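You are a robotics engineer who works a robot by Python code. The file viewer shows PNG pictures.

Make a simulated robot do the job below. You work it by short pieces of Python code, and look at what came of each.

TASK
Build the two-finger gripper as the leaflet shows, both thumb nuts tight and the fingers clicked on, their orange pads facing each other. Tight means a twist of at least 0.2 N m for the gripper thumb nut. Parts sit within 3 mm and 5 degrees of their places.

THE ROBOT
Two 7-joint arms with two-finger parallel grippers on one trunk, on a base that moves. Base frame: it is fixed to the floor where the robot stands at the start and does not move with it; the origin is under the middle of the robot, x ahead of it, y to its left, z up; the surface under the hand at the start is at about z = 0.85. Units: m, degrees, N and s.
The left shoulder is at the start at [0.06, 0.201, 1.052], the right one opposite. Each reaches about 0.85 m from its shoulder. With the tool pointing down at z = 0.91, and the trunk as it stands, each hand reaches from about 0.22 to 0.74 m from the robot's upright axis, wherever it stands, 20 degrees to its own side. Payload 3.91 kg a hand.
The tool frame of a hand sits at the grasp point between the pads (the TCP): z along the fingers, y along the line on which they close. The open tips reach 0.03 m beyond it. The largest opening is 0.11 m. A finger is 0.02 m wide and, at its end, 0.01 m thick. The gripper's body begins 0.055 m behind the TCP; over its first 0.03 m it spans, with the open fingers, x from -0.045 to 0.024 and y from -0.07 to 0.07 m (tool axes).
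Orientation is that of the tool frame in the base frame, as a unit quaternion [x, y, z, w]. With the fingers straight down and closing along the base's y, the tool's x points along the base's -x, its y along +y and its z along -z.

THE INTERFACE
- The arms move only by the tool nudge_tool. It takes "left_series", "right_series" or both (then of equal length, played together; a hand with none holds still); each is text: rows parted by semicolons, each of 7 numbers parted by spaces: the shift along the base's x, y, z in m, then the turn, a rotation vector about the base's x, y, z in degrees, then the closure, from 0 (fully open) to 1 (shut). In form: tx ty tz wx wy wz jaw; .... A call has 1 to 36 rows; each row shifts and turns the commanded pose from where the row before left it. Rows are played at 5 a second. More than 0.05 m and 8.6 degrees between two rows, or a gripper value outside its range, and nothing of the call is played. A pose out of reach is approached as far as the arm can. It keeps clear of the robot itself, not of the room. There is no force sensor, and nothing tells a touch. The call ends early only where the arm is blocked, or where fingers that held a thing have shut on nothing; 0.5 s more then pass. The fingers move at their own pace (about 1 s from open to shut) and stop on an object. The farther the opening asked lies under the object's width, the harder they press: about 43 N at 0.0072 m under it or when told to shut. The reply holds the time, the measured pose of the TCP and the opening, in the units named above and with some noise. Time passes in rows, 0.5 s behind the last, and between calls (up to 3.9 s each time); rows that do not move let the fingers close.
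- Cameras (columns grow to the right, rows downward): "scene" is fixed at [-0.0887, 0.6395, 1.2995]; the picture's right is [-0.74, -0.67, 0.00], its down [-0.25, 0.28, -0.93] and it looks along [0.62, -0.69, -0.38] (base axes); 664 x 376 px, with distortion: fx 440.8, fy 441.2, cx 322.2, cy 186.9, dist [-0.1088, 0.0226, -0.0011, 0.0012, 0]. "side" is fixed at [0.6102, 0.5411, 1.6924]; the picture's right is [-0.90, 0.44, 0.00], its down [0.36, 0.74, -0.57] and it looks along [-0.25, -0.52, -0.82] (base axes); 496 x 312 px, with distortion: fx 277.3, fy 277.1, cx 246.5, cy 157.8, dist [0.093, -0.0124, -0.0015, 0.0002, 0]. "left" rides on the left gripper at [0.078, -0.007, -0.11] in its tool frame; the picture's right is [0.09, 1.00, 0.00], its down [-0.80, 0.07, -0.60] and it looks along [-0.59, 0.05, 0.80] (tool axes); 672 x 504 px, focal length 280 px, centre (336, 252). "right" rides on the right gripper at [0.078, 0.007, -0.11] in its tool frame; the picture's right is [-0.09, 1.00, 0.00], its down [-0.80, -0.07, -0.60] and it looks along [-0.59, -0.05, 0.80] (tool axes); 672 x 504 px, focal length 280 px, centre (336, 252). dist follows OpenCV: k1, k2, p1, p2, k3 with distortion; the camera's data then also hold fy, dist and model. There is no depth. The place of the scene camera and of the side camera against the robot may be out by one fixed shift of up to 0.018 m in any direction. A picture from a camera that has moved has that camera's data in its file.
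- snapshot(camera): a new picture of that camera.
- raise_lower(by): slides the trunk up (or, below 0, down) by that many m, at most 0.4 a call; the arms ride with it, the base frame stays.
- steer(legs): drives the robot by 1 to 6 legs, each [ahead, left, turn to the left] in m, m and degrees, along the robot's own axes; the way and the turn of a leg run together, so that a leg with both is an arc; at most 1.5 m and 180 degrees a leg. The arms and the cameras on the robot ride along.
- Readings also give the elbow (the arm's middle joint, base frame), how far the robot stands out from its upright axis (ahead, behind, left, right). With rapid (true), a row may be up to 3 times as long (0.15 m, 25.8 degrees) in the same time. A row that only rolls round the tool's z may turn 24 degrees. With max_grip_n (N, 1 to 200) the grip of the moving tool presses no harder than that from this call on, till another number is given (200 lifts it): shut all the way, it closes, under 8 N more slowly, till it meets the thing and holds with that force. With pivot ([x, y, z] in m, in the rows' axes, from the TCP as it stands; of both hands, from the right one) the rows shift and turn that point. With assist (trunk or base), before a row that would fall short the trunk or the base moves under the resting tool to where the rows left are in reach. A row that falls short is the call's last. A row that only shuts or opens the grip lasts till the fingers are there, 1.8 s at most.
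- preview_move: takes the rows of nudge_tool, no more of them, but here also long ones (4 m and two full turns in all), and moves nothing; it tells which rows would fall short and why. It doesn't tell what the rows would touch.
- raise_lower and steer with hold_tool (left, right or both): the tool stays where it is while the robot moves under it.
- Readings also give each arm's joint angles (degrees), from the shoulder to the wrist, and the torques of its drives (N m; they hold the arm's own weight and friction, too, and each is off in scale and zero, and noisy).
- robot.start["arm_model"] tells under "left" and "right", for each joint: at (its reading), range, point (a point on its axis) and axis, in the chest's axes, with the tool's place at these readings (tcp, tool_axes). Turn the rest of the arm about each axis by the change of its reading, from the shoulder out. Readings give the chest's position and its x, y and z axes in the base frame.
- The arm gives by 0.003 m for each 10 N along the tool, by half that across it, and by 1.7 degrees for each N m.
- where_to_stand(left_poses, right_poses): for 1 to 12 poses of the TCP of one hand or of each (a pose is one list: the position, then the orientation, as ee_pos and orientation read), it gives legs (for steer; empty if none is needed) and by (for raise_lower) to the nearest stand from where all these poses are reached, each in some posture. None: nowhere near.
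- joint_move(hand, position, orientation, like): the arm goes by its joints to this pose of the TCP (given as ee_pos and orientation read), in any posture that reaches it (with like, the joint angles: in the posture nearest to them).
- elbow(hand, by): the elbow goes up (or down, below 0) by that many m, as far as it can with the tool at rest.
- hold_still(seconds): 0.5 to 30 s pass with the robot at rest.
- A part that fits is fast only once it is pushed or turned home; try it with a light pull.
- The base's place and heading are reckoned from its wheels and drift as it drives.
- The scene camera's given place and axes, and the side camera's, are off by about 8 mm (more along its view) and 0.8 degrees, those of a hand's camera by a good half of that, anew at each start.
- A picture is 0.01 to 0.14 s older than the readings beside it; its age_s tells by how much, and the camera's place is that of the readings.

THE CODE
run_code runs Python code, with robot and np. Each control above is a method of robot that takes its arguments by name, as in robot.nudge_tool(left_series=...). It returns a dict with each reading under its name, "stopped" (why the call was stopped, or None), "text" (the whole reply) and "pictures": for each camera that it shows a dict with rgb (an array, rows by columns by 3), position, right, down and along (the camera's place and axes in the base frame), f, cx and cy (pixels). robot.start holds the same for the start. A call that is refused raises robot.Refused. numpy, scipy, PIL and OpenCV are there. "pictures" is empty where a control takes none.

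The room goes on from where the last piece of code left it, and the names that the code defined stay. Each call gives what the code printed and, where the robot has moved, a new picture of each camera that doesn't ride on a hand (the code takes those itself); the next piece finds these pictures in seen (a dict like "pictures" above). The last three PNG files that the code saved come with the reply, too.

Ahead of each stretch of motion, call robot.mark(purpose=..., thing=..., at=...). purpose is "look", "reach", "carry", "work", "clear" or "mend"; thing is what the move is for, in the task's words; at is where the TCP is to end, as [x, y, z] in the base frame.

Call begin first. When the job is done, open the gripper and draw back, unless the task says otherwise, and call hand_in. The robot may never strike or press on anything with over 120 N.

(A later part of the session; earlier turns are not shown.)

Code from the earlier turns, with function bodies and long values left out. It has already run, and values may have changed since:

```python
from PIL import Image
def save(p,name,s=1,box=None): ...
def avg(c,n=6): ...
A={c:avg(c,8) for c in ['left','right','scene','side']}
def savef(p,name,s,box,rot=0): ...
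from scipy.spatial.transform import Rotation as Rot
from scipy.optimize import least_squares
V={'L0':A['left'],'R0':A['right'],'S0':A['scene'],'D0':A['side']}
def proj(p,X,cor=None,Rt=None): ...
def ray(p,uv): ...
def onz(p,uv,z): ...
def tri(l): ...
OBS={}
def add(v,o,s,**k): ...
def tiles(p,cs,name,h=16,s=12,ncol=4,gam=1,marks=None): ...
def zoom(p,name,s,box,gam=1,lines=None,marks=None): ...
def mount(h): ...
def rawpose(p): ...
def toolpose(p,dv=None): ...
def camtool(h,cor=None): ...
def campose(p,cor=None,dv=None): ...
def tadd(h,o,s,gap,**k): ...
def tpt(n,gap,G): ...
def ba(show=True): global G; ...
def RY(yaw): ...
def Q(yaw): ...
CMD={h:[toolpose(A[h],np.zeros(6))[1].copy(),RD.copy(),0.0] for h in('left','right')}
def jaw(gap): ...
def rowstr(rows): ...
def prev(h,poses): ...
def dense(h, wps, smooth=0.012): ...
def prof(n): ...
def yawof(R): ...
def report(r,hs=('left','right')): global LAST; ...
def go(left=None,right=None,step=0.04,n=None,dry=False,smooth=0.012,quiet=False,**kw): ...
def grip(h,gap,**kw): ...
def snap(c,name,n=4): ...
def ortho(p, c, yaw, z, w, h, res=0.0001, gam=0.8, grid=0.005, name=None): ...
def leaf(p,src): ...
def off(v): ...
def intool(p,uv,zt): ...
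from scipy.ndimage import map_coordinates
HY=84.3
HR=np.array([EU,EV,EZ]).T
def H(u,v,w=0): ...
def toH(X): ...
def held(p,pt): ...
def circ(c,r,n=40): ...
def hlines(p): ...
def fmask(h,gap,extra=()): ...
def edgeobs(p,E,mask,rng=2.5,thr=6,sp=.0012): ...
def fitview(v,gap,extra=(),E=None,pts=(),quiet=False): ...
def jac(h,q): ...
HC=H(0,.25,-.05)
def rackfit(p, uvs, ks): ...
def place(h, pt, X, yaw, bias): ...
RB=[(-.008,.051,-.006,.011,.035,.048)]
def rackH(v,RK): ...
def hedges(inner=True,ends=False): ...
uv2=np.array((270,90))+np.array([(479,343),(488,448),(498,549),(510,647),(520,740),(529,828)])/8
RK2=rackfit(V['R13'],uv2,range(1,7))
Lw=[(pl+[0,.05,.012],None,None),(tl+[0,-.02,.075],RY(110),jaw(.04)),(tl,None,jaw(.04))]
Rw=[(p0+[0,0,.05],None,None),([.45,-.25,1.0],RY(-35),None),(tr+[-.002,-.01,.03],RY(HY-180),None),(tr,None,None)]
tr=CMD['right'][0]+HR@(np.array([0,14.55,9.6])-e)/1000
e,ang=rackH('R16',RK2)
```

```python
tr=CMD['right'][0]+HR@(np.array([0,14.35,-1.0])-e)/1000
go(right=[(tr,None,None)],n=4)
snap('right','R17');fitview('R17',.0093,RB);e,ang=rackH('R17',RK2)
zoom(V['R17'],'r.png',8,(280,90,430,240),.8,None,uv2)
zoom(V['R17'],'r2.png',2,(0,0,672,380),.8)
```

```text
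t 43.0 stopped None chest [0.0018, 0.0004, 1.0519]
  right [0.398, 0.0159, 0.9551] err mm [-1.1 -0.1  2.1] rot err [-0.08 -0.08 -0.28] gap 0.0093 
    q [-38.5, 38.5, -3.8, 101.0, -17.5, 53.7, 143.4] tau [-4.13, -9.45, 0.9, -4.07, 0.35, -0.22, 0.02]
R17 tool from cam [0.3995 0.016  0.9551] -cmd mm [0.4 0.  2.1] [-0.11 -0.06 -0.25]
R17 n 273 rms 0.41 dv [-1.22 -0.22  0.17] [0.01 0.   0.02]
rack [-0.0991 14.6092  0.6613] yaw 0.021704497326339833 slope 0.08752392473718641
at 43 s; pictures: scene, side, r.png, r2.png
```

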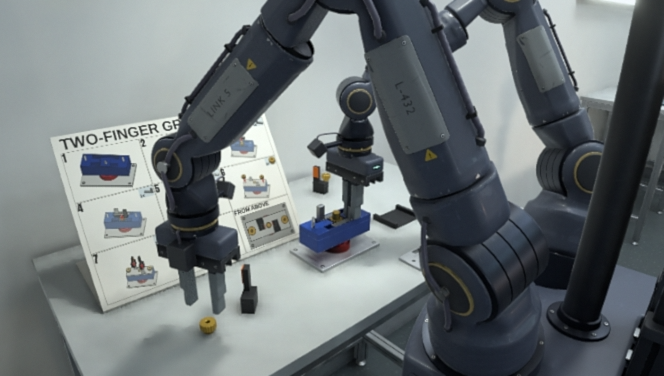

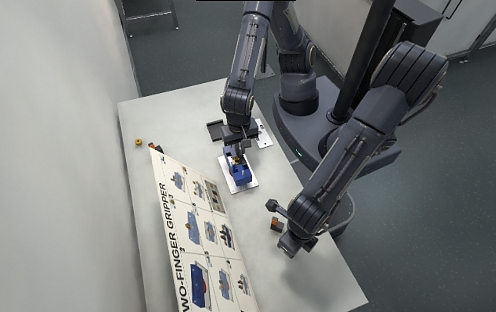

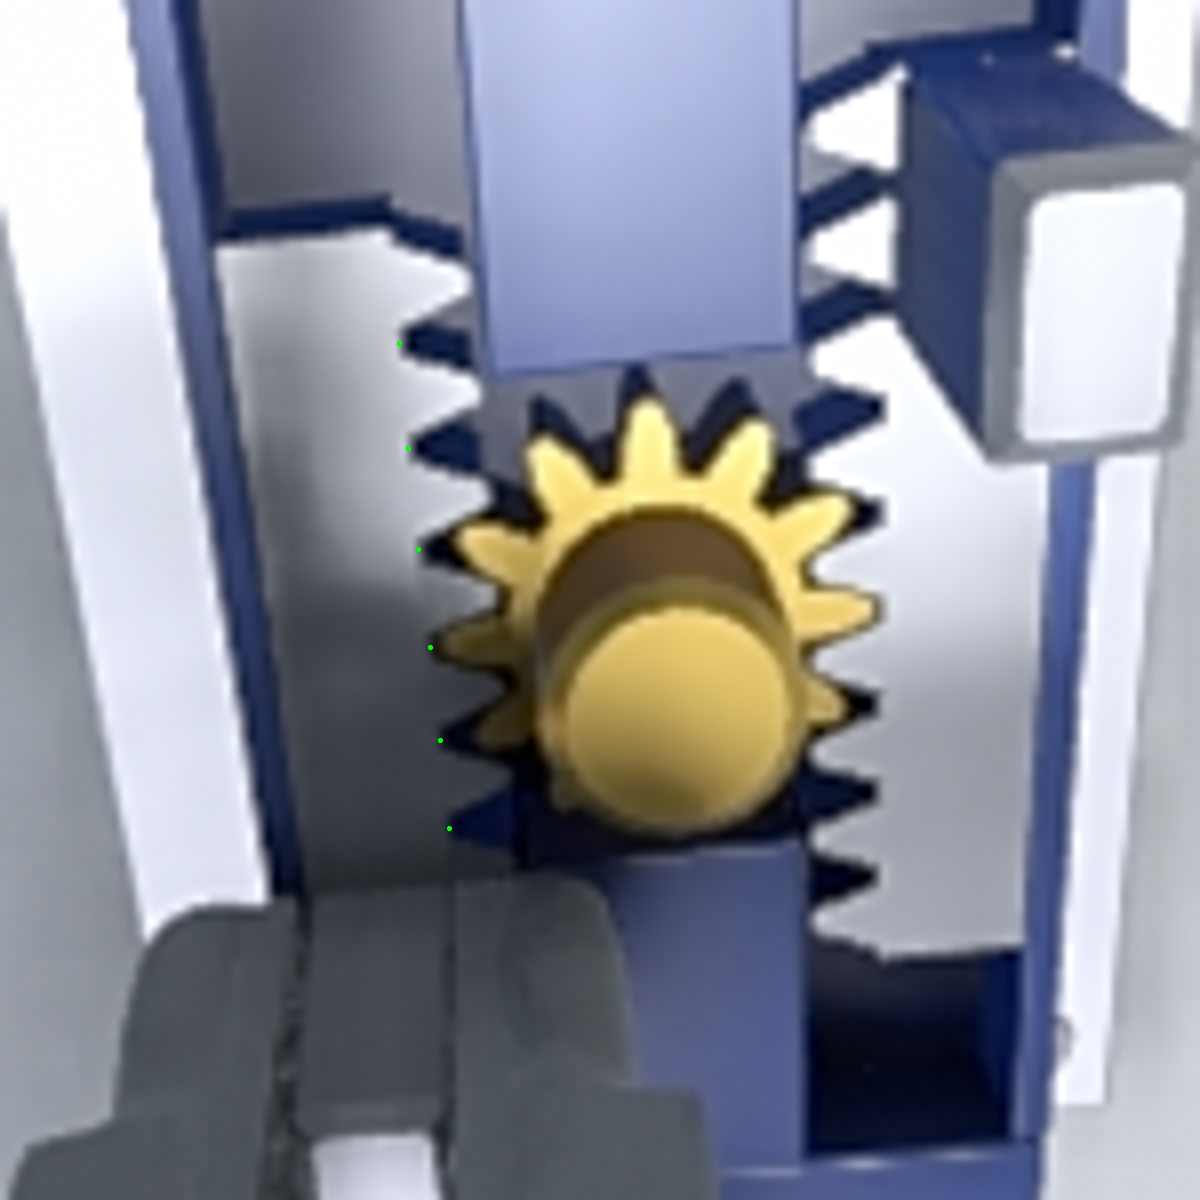

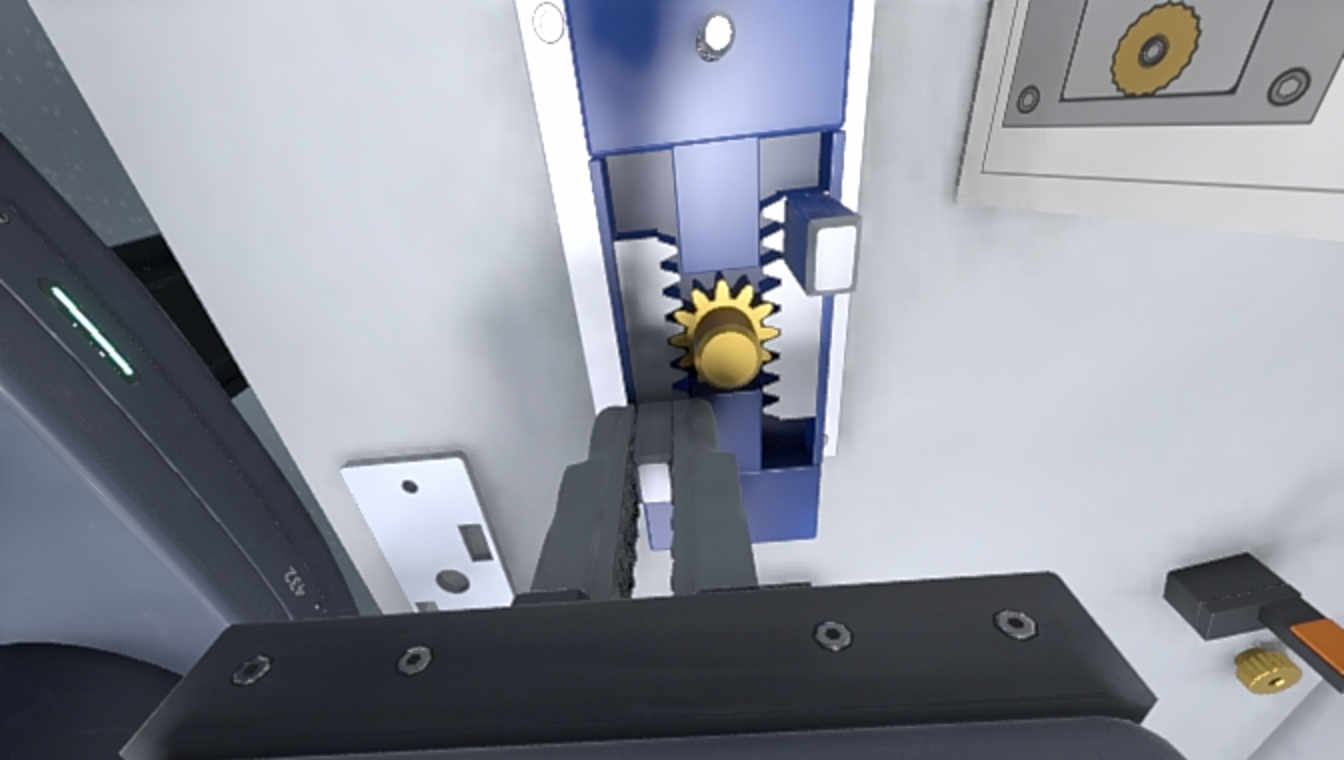

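```python
p0=CMD['right'][0].copy()
robot.mark(purpose='clear',thing='rack',at=list(p0+[0,0,.05]))
go(right=[(p0+[0,0,.001],None,jaw(.019))],n=1,quiet=True)
go(right=[(p0+[0,0,.05],None,jaw(.022))],step=.02)
snap('right','R18');fitview('R18',.022)
ortho(V['R18'],HC,HY,HC[2],.08,.06,res=.00005,name='r2.png')
tr=np.array([.2691,-.084,.915])+[.001,0,0]
robot.mark(purpose='reach',thing='cover',at=list(tr-[0,0,.034]))
go(right=[([.36,-.02,1.008],None,jaw(.04)),(tr+[.005,.003,.06],None,jaw(.07)),(tr,RY(HY-180),jaw(.075))],step=.035)
snap('right','R19');zoom(V['R19'],'r.png',4,(180,20,500,310),.9)
```

```text
t 44.9 stopped None chest [0.0018, 0.0005, 1.0518]
  right [0.3982, 0.0155, 1.0036] err mm [-0.9 -0.5  0.6] rot err [-0.24  0.09 -0.36] gap 0.022 
    q [-40.1, 34.1, -3.4, 97.3, -16.1, 62.1, 142.4] tau [-3.16, -12.04, 0.67, -5.36, 0.02, 0.03, -0.07]
R18 tool from cam [0.3976 0.0163 1.0047] -cmd mm [-1.5  0.2  1.7] [-0.3   0.1  -0.24]
R18 n 419 rms 0.42 dv [ 0.34  0.15 -0.88] [ 0.01 -0.    0.04]
t 47.4 stopped None chest [0.0015, 0.0001, 1.0518]
  right [0.2677, -0.0873, 0.9154] err mm [-2.4 -3.3  0.4] rot err [-0.16  0.01 -0.46] gap 0.0742 
    q [-40.2, 22.2, -8.3, 135.6, -24.3, 35.8, 149.7] tau [-1.66, -5.96, 0.24, -3.49, -0.05, -0.15, -0.07]
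R19 tool from cam [ 0.2681 -0.0853  0.916 ] -cmd mm [-2.  -1.3  1. ] [-0.33  0.15 -0.41]
at 47 s; pictures: scene, side, r2.png, r.png
```

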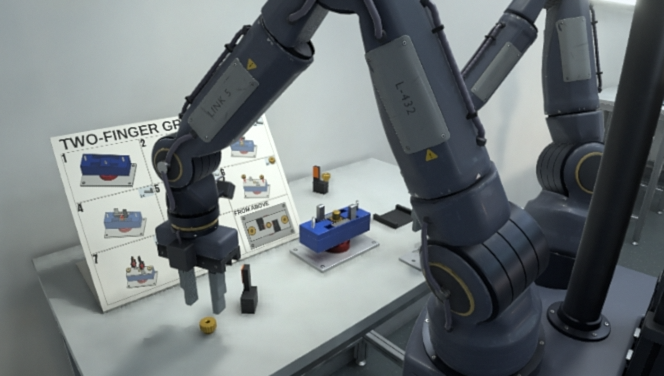

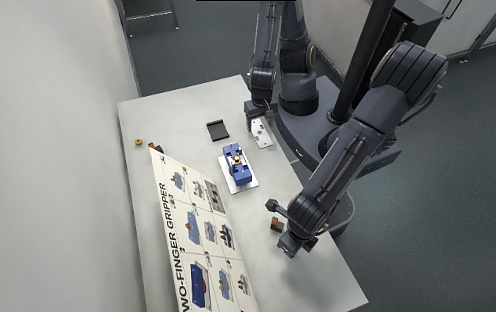

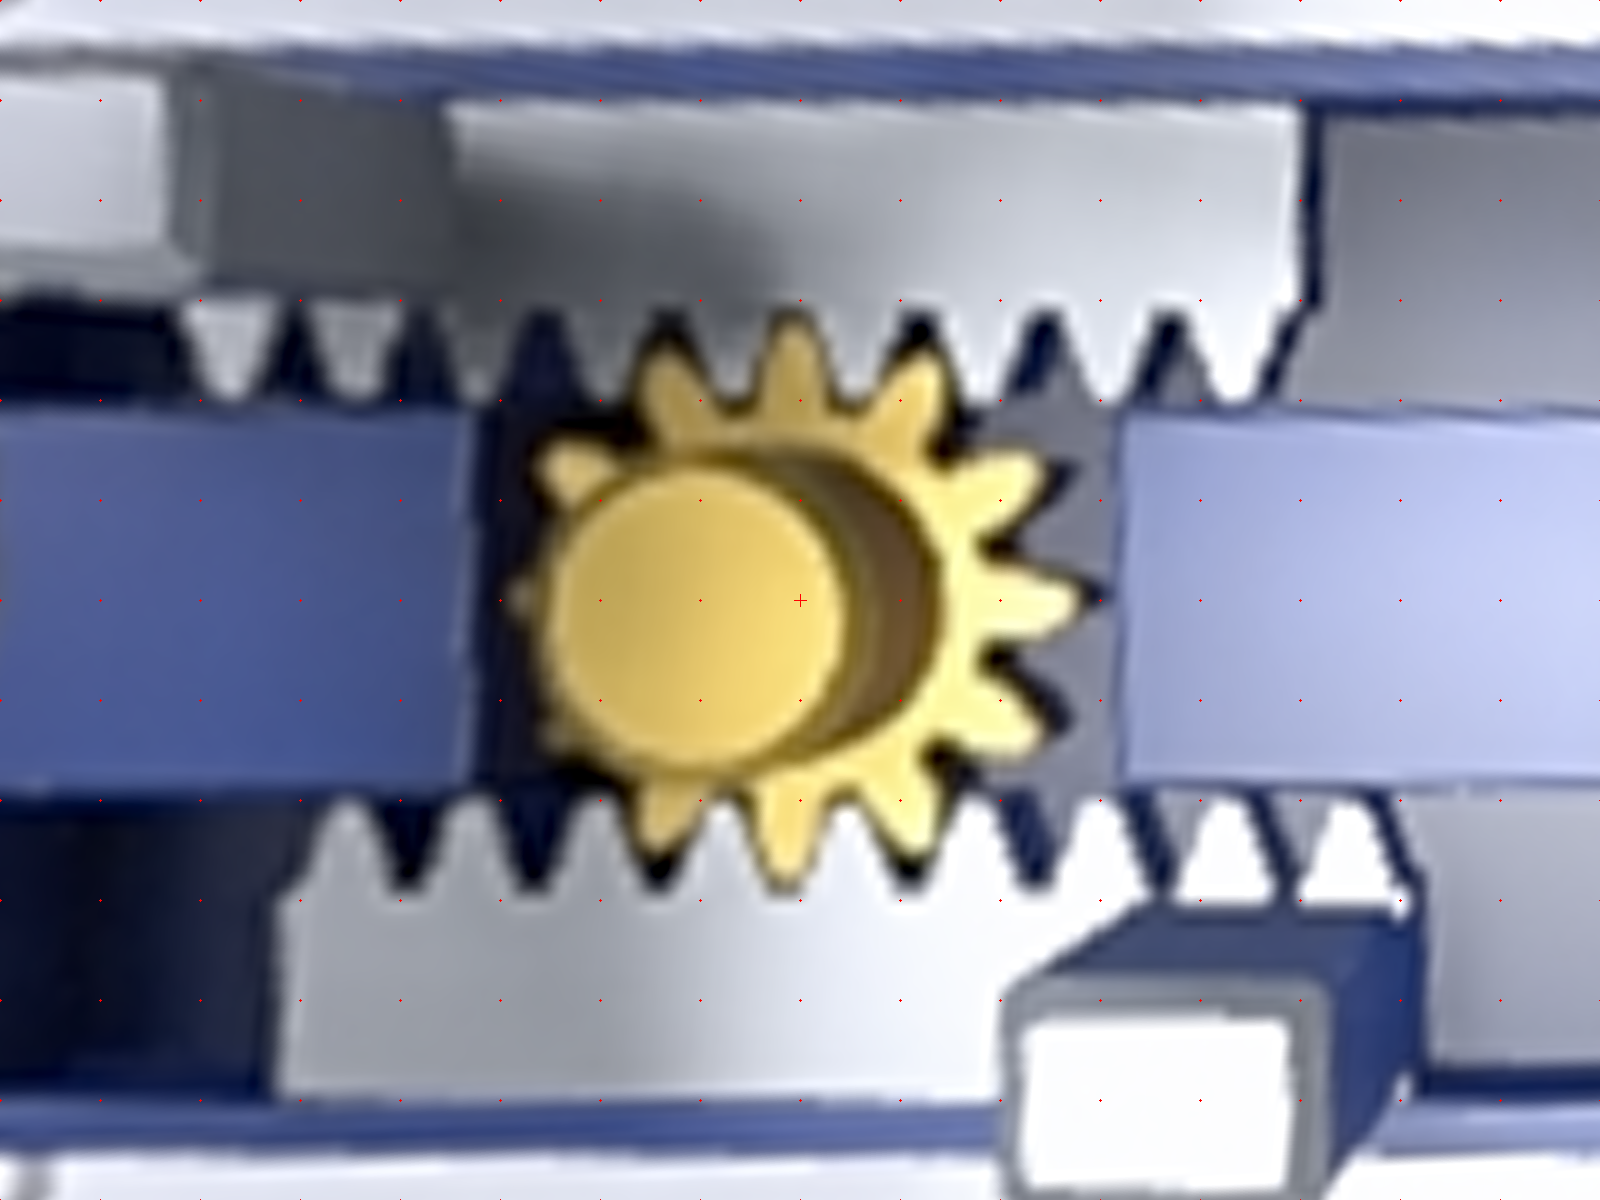

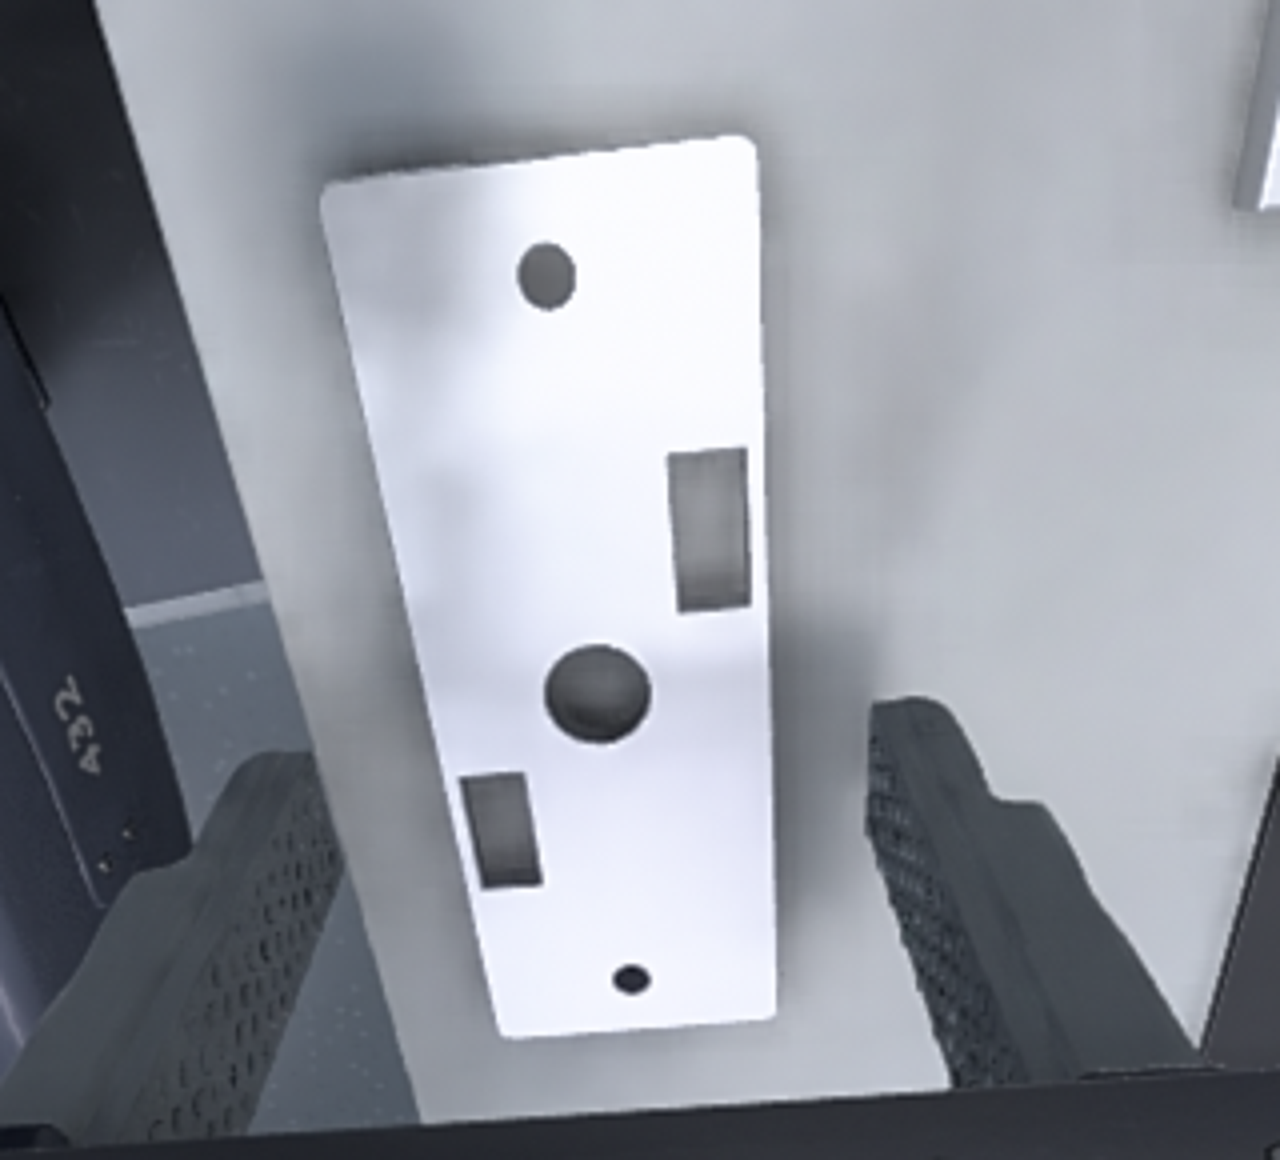

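```python
def ringpts(p,c,r0,r1,n=48,sign=1,ch=None):
    g=p['rgb'].mean(2) if ch is None else p['rgb']@np.array(ch);out=[]
    for a in np.linspace(0,2*np.pi,n,endpoint=False):
        t=np.arange(r0,r1,.2);S=np.array(c)+t[:,None]*[np.cos(a),np.sin(a)]
        v=map_coordinates(g,[S[:,1]-.5,S[:,0]-.5],order=1);d=sign*(v[4:]-v[:-4]);tt=t[2:-2];i=d.argmax()
        w=np.clip(d-.5*d[i],0,None)*(abs(tt-tt[i])<1.2)
        if w.sum()>0: out.append(np.array(c)+(w@tt/w.sum())*np.array([np.cos(a),np.sin(a)]))
    return np.array(out)
SS=.0589
def coverfit(v,cs,rs,tilt=.002):
    p=V[v];M,m=camtool(p['cam']);rings=[ringpts(p,c,.5*r,1.6*r) for c,r in zip(cs,rs)]
    def f(x):
        R=Rot.from_rotvec(x[3:6]).as_matrix();o=[]
        for k,U in enumerate(rings):
            d=(np.c_[(U-[336,252])/280,np.ones(len(U))]@M.T)@R;c=(m-x[:3])@R
            X=c+d*(-c[2]/d[:,2])[:,None];o+=list((np.hypot(X[:,0]-SS*(1-k),X[:,1])-x[6+k])/.0002)
        return np.r_[o,x[3:5]/tilt]
    s=least_squares(f,[0,0,.04,0,0,0,.0035,.0085,.0035],loss='soft_l1',x_scale=.001)
    print('cover in tool',s.x[:3]*1000,np.degrees(s.x[3:6]),'radii',s.x[6:]*1000,'rms',np.sqrt(np.mean(s.fun**2))*.2);return s.x[:6]
cv_=coverfit('R19',np.array((180,20))+np.array([(547,276),(598,693),(632,979)])/4,[7.8,12.8,4.2])
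R_,t_=toolpose(V['R19']);print('world',t_+R_@cv_[:3],yawof(R_@Rot.from_rotvec(cv_[3:]).as_matrix()))
print([tri([('R19',np.array((180,20))+np.array(a)/4),('L0',OBS[n]['L0'])]) for a,n in(((547,276),'c1'),((598,693),'cc'),((632,979),'c0'))])
print(tri([('R19',np.array((180,20))+np.array((547,276))/4),('R17',(205,243.2))]))
zoom(V['R17'],'r.png',12,(165,215,265,310),.9)
zoom(V['R19'],'r2.png',12,(285,120,385,250),.6)
```

```text
cover in tool [ 0.3503 -0.1936 60.7534] [-0.0015  0.0462 -0.3457] radii [3.8041 8.5941 3.5325] rms 0.07480152252388021
world [ 0.2678 -0.0853  0.8552] -95.7635666213894
[array([ 0.2741, -0.0264,  0.8542]), array([ 0.2689, -0.082 ,  0.8619]), array([ 0.2629, -0.1409,  0.8592])]
[ 0.2736 -0.0266  0.8537]
at 47 s; pictures: r.png, r2.png
```

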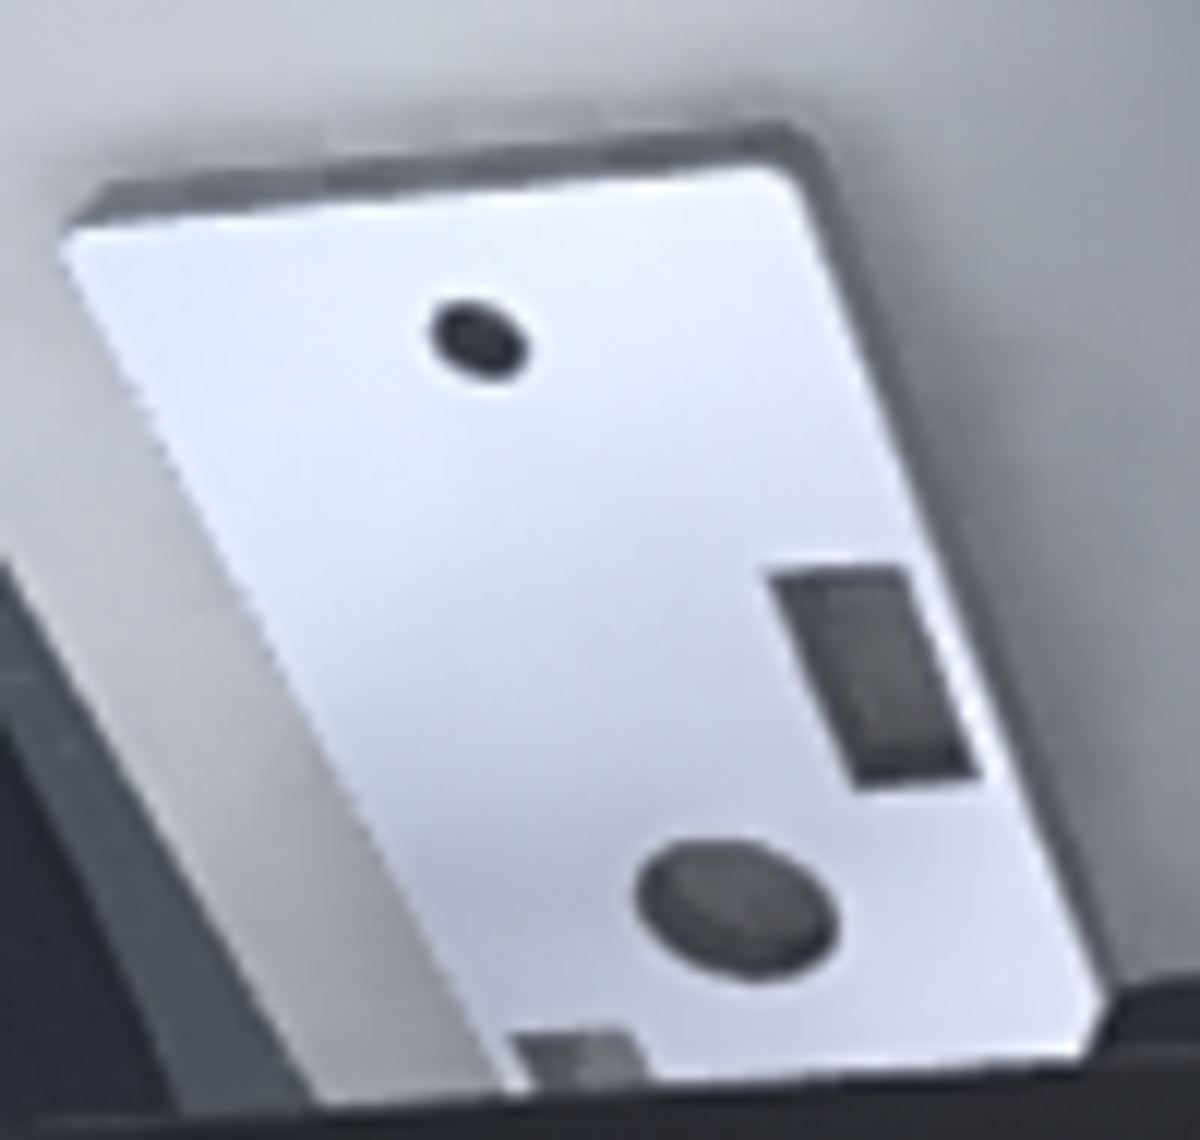

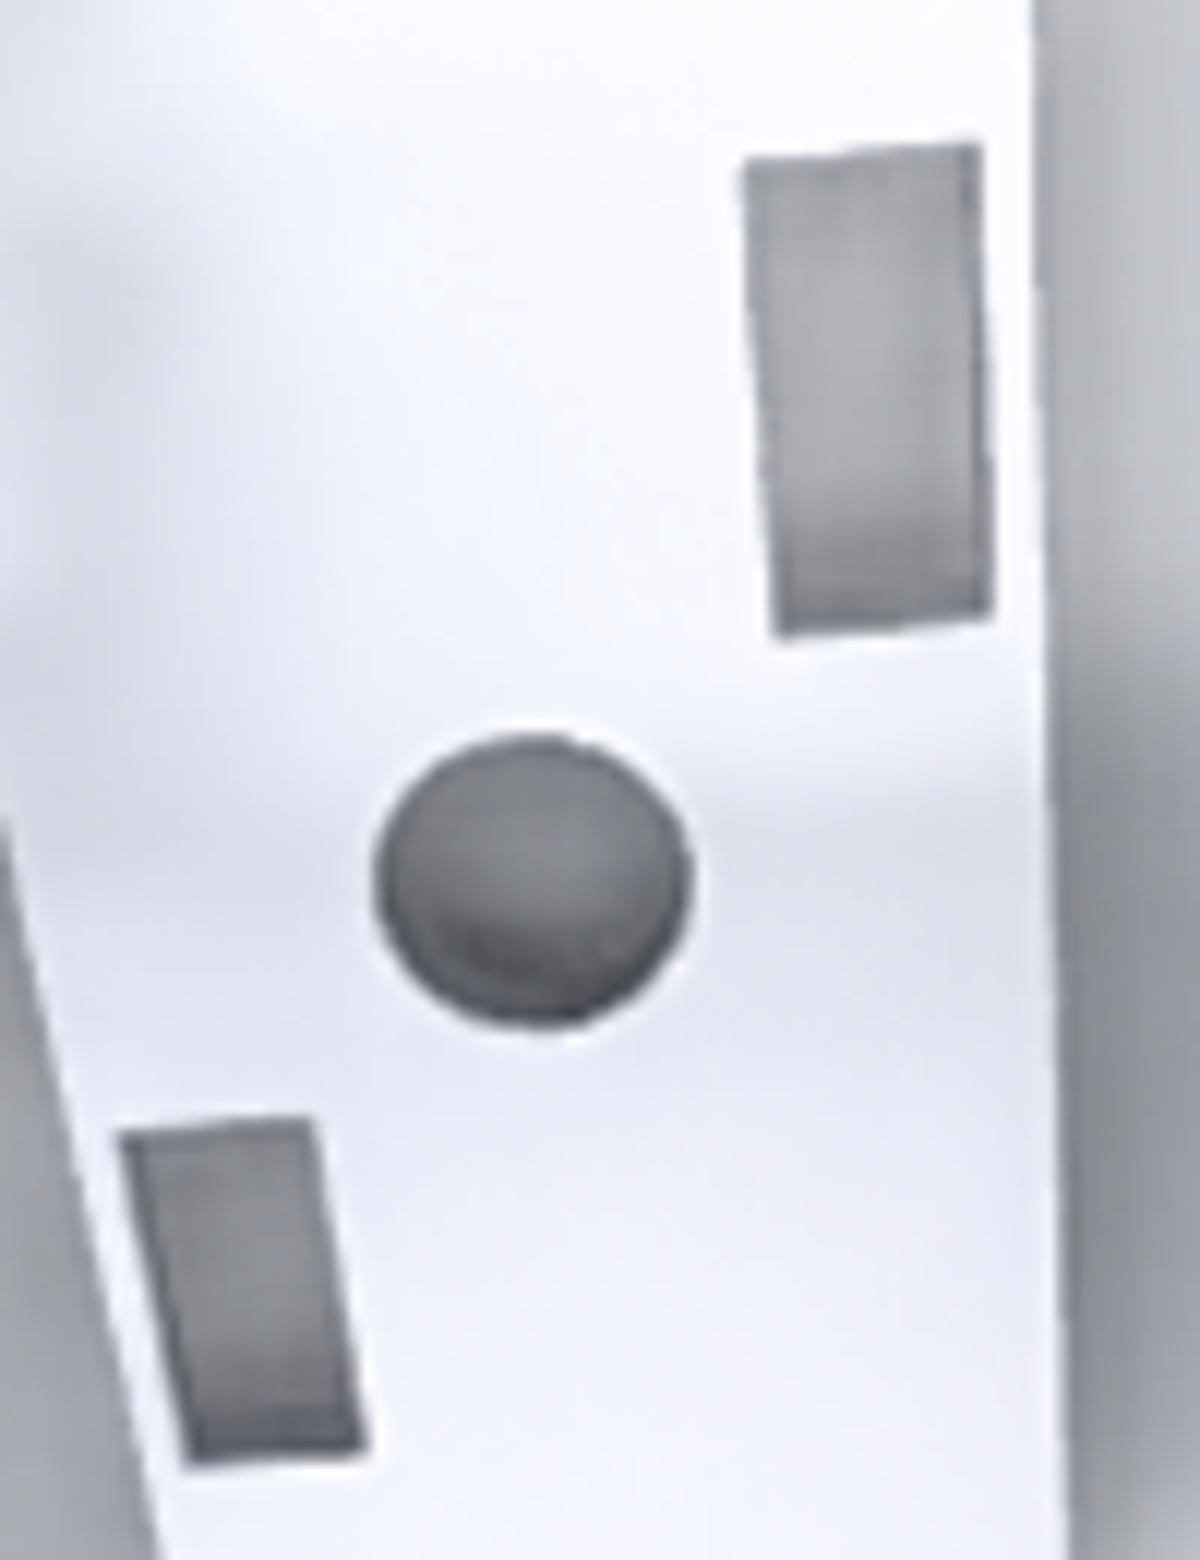

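```python
a=onz(V['R17'],np.array((165,215))+np.array((450,197))/12,.855)
print([((proj(V['R17'],a-[0,0,t/1000])-(165,215))*12).round() for t in(4,5,6,7)])
d=R_@(cv_[:3]-[0,0,.0258])
tr=CMD['right'][0]+d
go(right=[(tr,RY(HY-180+.2),jaw(.066))],step=.012)
snap('right','R20')
def covercs(x): 
    R=Rot.from_rotvec(x[3:]).as_matrix();ct=camtool('right');cs=[];rs=[]
    for k,r in enumerate((.0037,.0086,.0037)):
        c=x[:3]+R@[SS*(1-k),0,0];U=proj(A['right'],circ(c,r),Rt=ct);cs.append(U.mean(0));rs.append(np.linalg.norm(U-U.mean(0),axis=1).mean())
    return cs,rs
cv_=coverfit('R20',*covercs(np.array([0,0,.0258,0,0,0])))
zoom(V['R20'],'r.png',4,(180,10,500,300),.9)
```

```text
[array([471., 168.]), array([476., 161.]), array([481., 154.]), array([486., 147.])]
t 49.1 stopped None chest [0.0015, 0.0002, 1.0514]
  right [0.268, -0.0846, 0.8796] err mm [-1.9 -0.8 -0.4] rot err [-0.16  0.01 -0.18] gap 0.0654 
    q [-38.8, 29.5, -9.3, 136.9, -29.0, 27.3, 153.4] tau [-2.28, -7.87, 0.33, -2.8, 0.04, -0.05, -0.06]
R20 tool from cam [ 0.2674 -0.084   0.8809] -cmd mm [-2.4 -0.1  0.8] [-0.28  0.07 -0.23]
cover in tool [-0.2832  0.0851 25.6311] [ 0.0012  0.087  -0.013 ] radii [3.8561 8.596  3.4567] rms 0.3817811504450703
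at 49 s; pictures: scene, side, r.png
```

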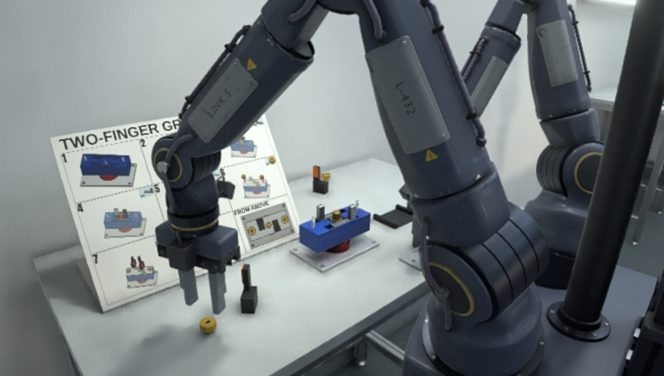

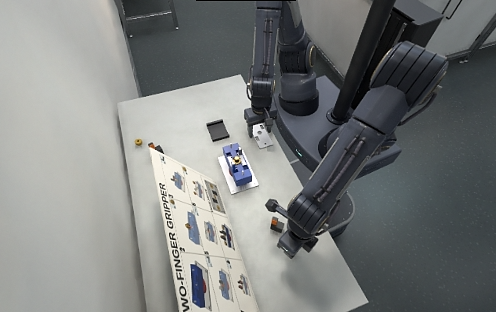

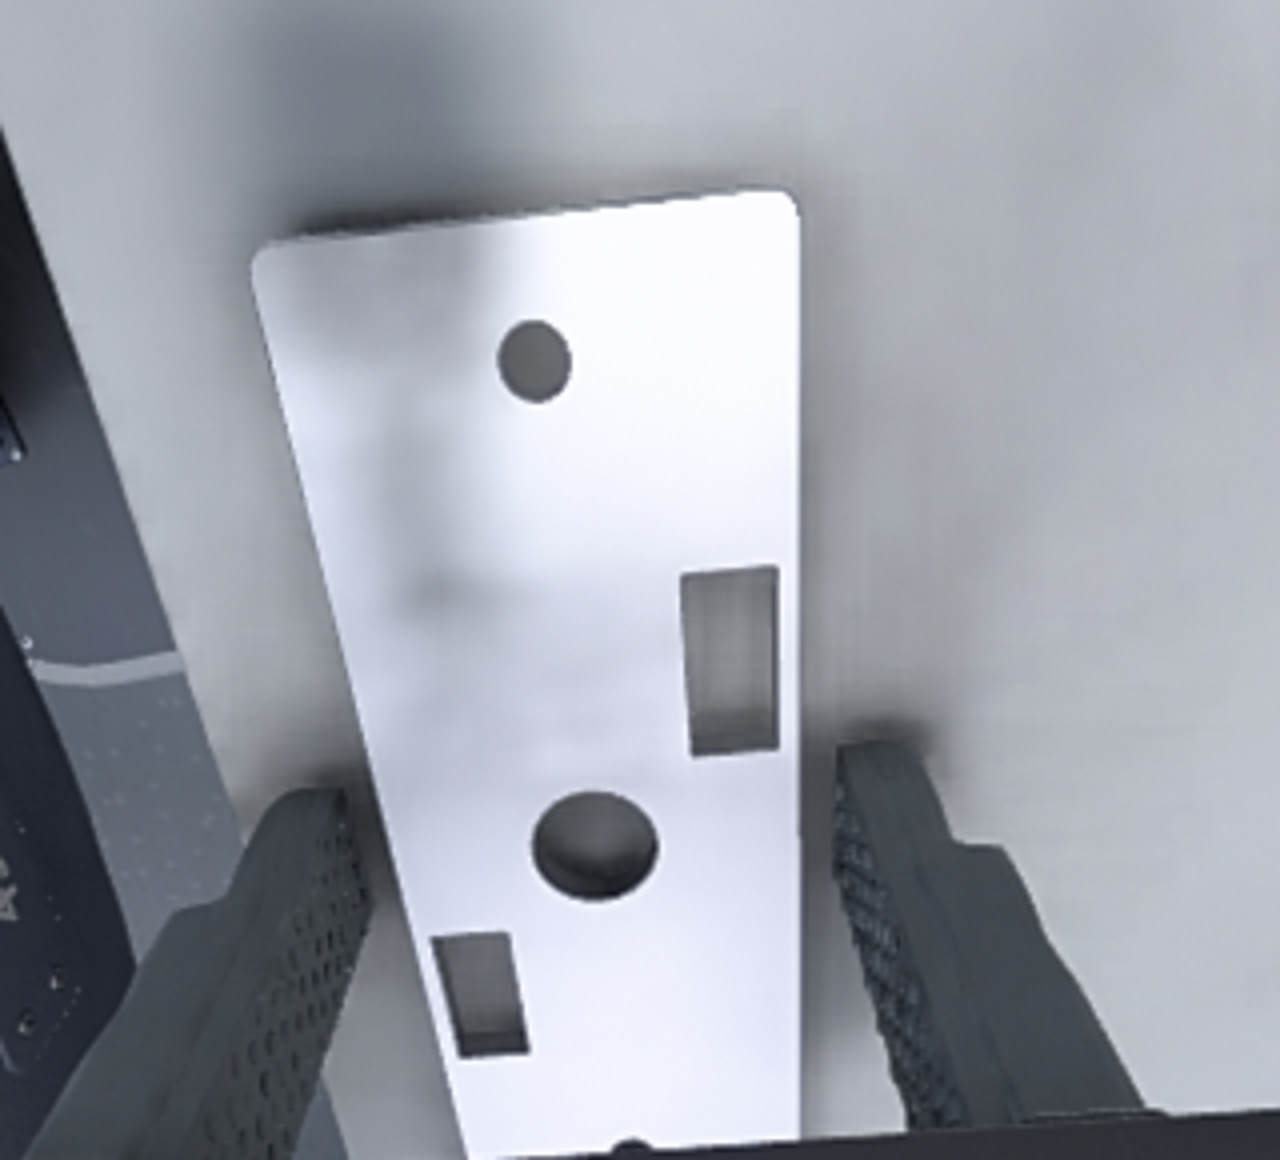

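```python
r=grip('right',0,max_grip_n=32)
assert .05<r['right_finger_gap']<.058
p0=CMD['right'][0].copy()
tr=H(0,0,36+31.6)+[.001,0,-.001]
robot.mark(purpose='carry',thing='cover',at=list(tr-[0,0,.036]))
go(right=[(p0+[0,0,.07],None,None),([.315,-.045,1.003],None,None),(tr+[-.003,-.002,.02],RY(HY-180+.1),None),(tr,None,None)],step=.028)
snap('right','R21');zoom(V['R21'],'r.png',4,(180,10,500,300),.9)
zoom(avg('scene',4),'s.png',10,(280,160,400,270))
```

```text
t 50.1 stopped None chest [0.0016, 0.0002, 1.0514]
  right [0.2685, -0.0851, 0.8797] err mm [-1.4 -1.3 -0.3] rot err [-0.16  0.01 -0.18] gap 0.0552 
    q [-38.7, 29.4, -9.3, 136.9, -29.0, 27.3, 153.2] tau [-2.0, -7.87, 0.5, -2.93, 0.07, -0.08, -0.07]
t 53.2 stopped None chest [0.002, 0.0005, 1.0514]
  right [0.4195, 0.0373, 0.9857] err mm [-2.  -0.8 -0.4] rot err [-0.16  0.01 -0.08] gap 0.0552 
    q [-39.6, 40.1, -3.3, 91.9, -15.9, 61.3, 141.8] tau [-4.02, -13.79, 0.59, -5.58, -0.05, -0.17, 0.0]
R21 tool from cam [0.4204 0.0378 0.9854] -cmd mm [-1.1 -0.3 -0.7] [-0.23  0.05 -0.2 ]
at 53 s; pictures: scene, side, r.png, s.png
```

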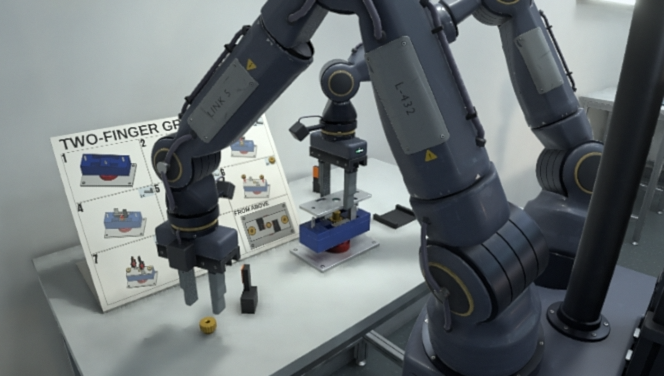

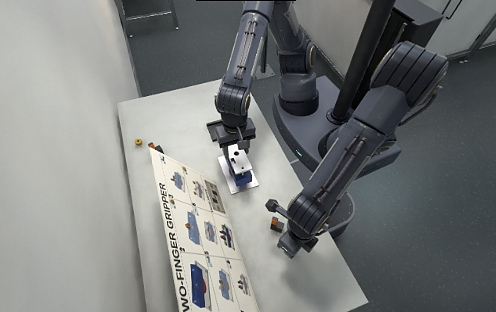

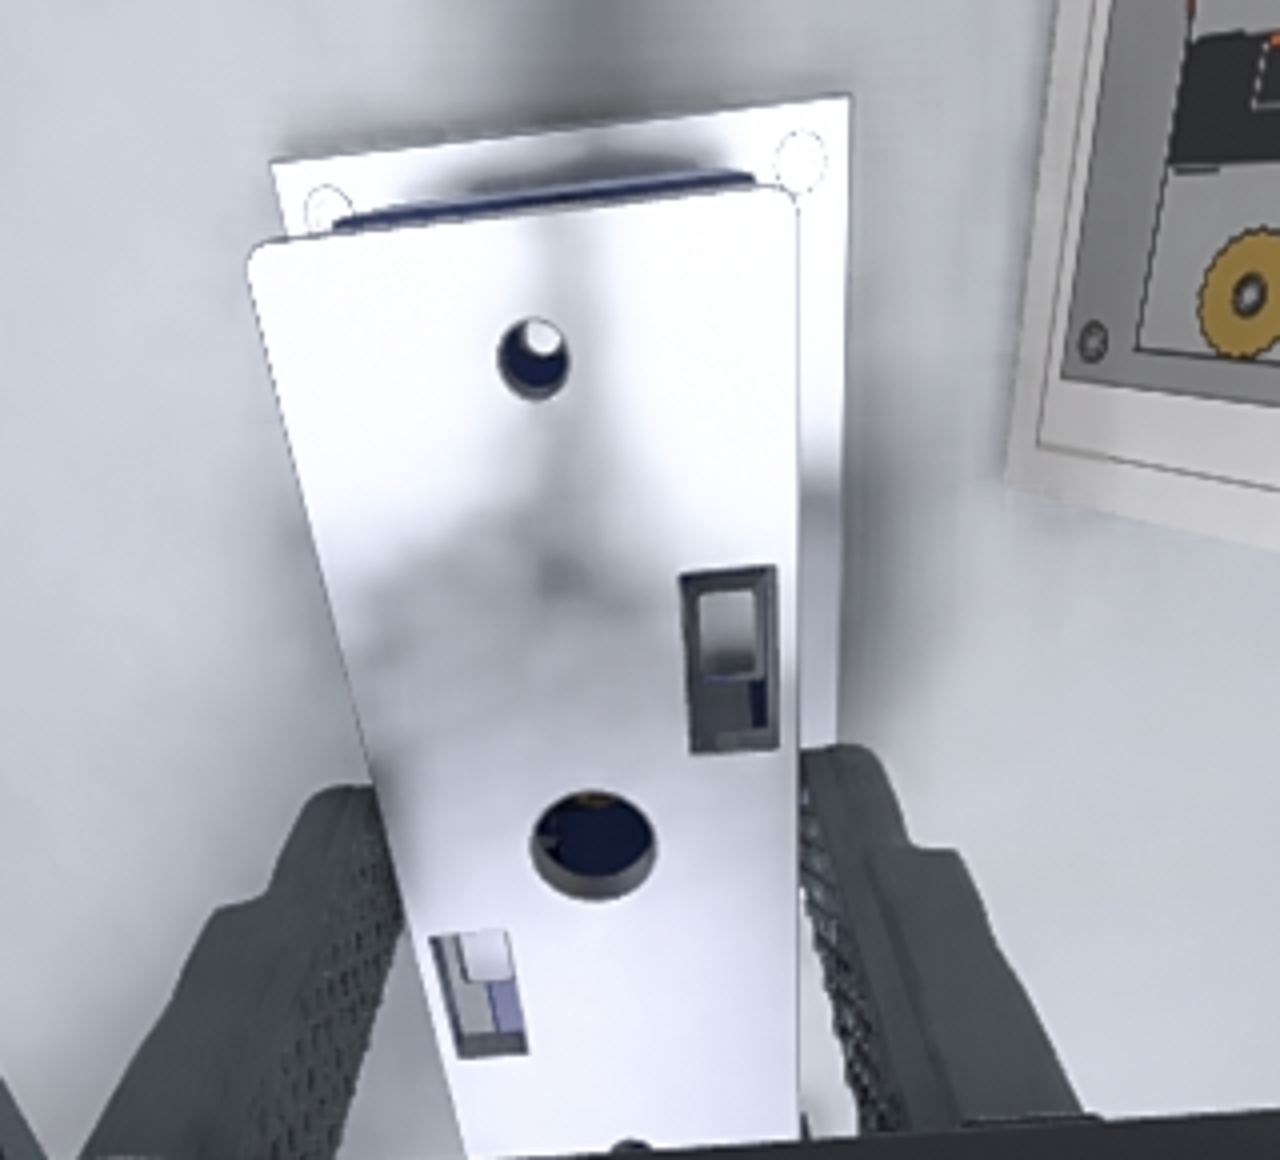

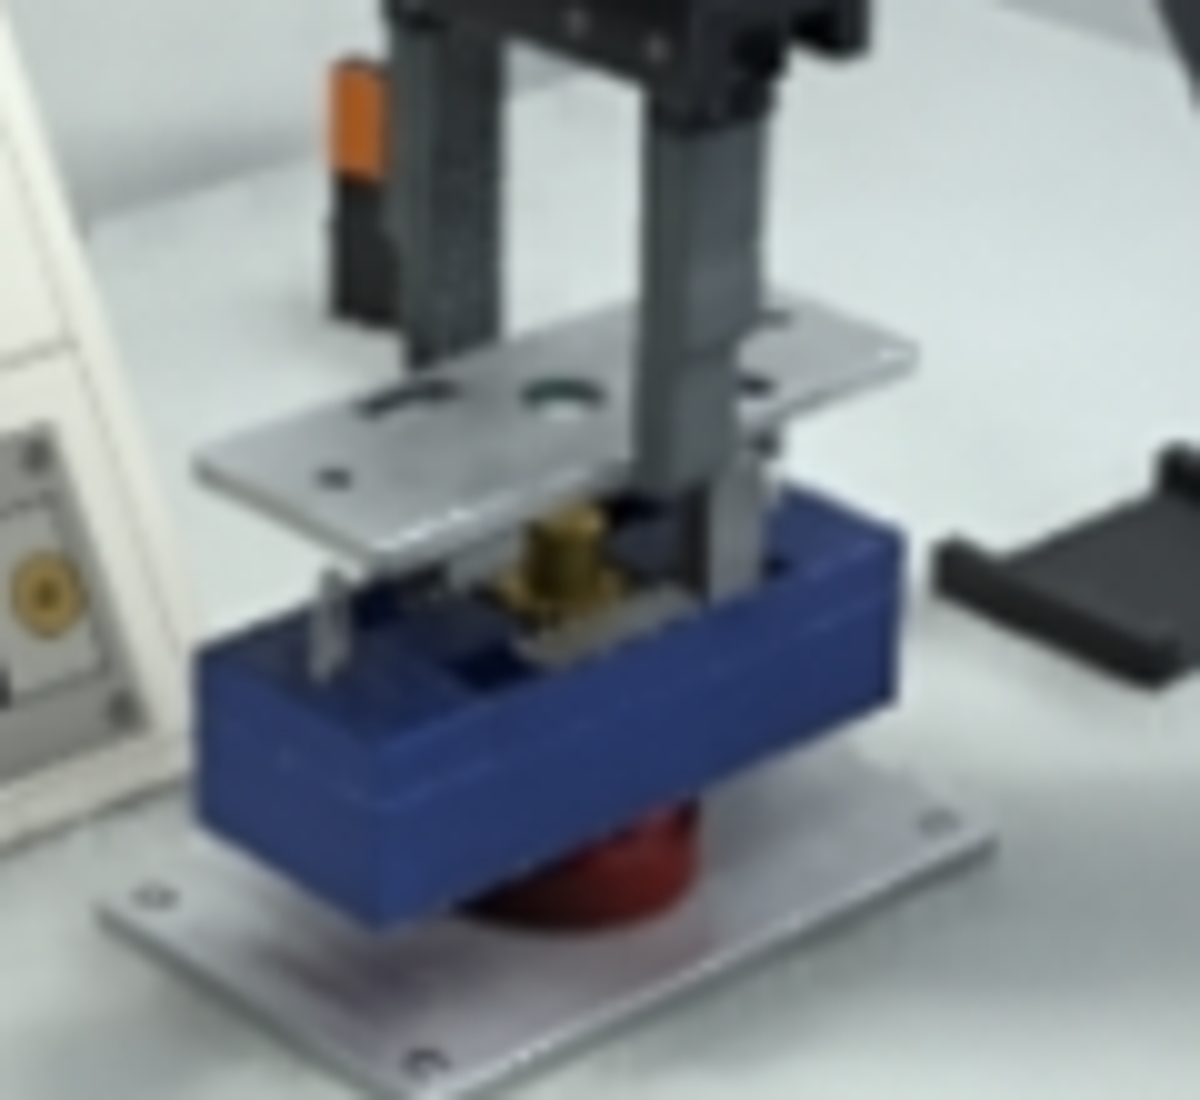

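```python
def pair(vs,c,w,h,res=.00005,gam=.9):
    ims=[ortho(V[v],H(*c),HY,H(*c)[2],w,h,res,gam) for v in vs];o=Image.new('RGB',(sum(i.width for i in ims),ims[0].height))
    for k,i in enumerate(ims): o.paste(i,(k*i.width,0))
    return o
def vstack(ims,name):
    o=Image.new('RGB',(max(i.width for i in ims),sum(i.height for i in ims)));y=0
    for i in ims: o.paste(i,(0,y));y+=i.height
    o.save(name)
vs=['L10','R17','R18','R21']
vstack([pair(vs,(24,-19.7,28.3),.02,.016),pair(vs,(-24,19.7,28.3),.02,.016),pair(vs,(58.9,0,21),.02,.016),pair(vs,(74,-44,-62.8),.02,.02)],'r.png')
```

```text
at 53 s; pictures: r.png
```

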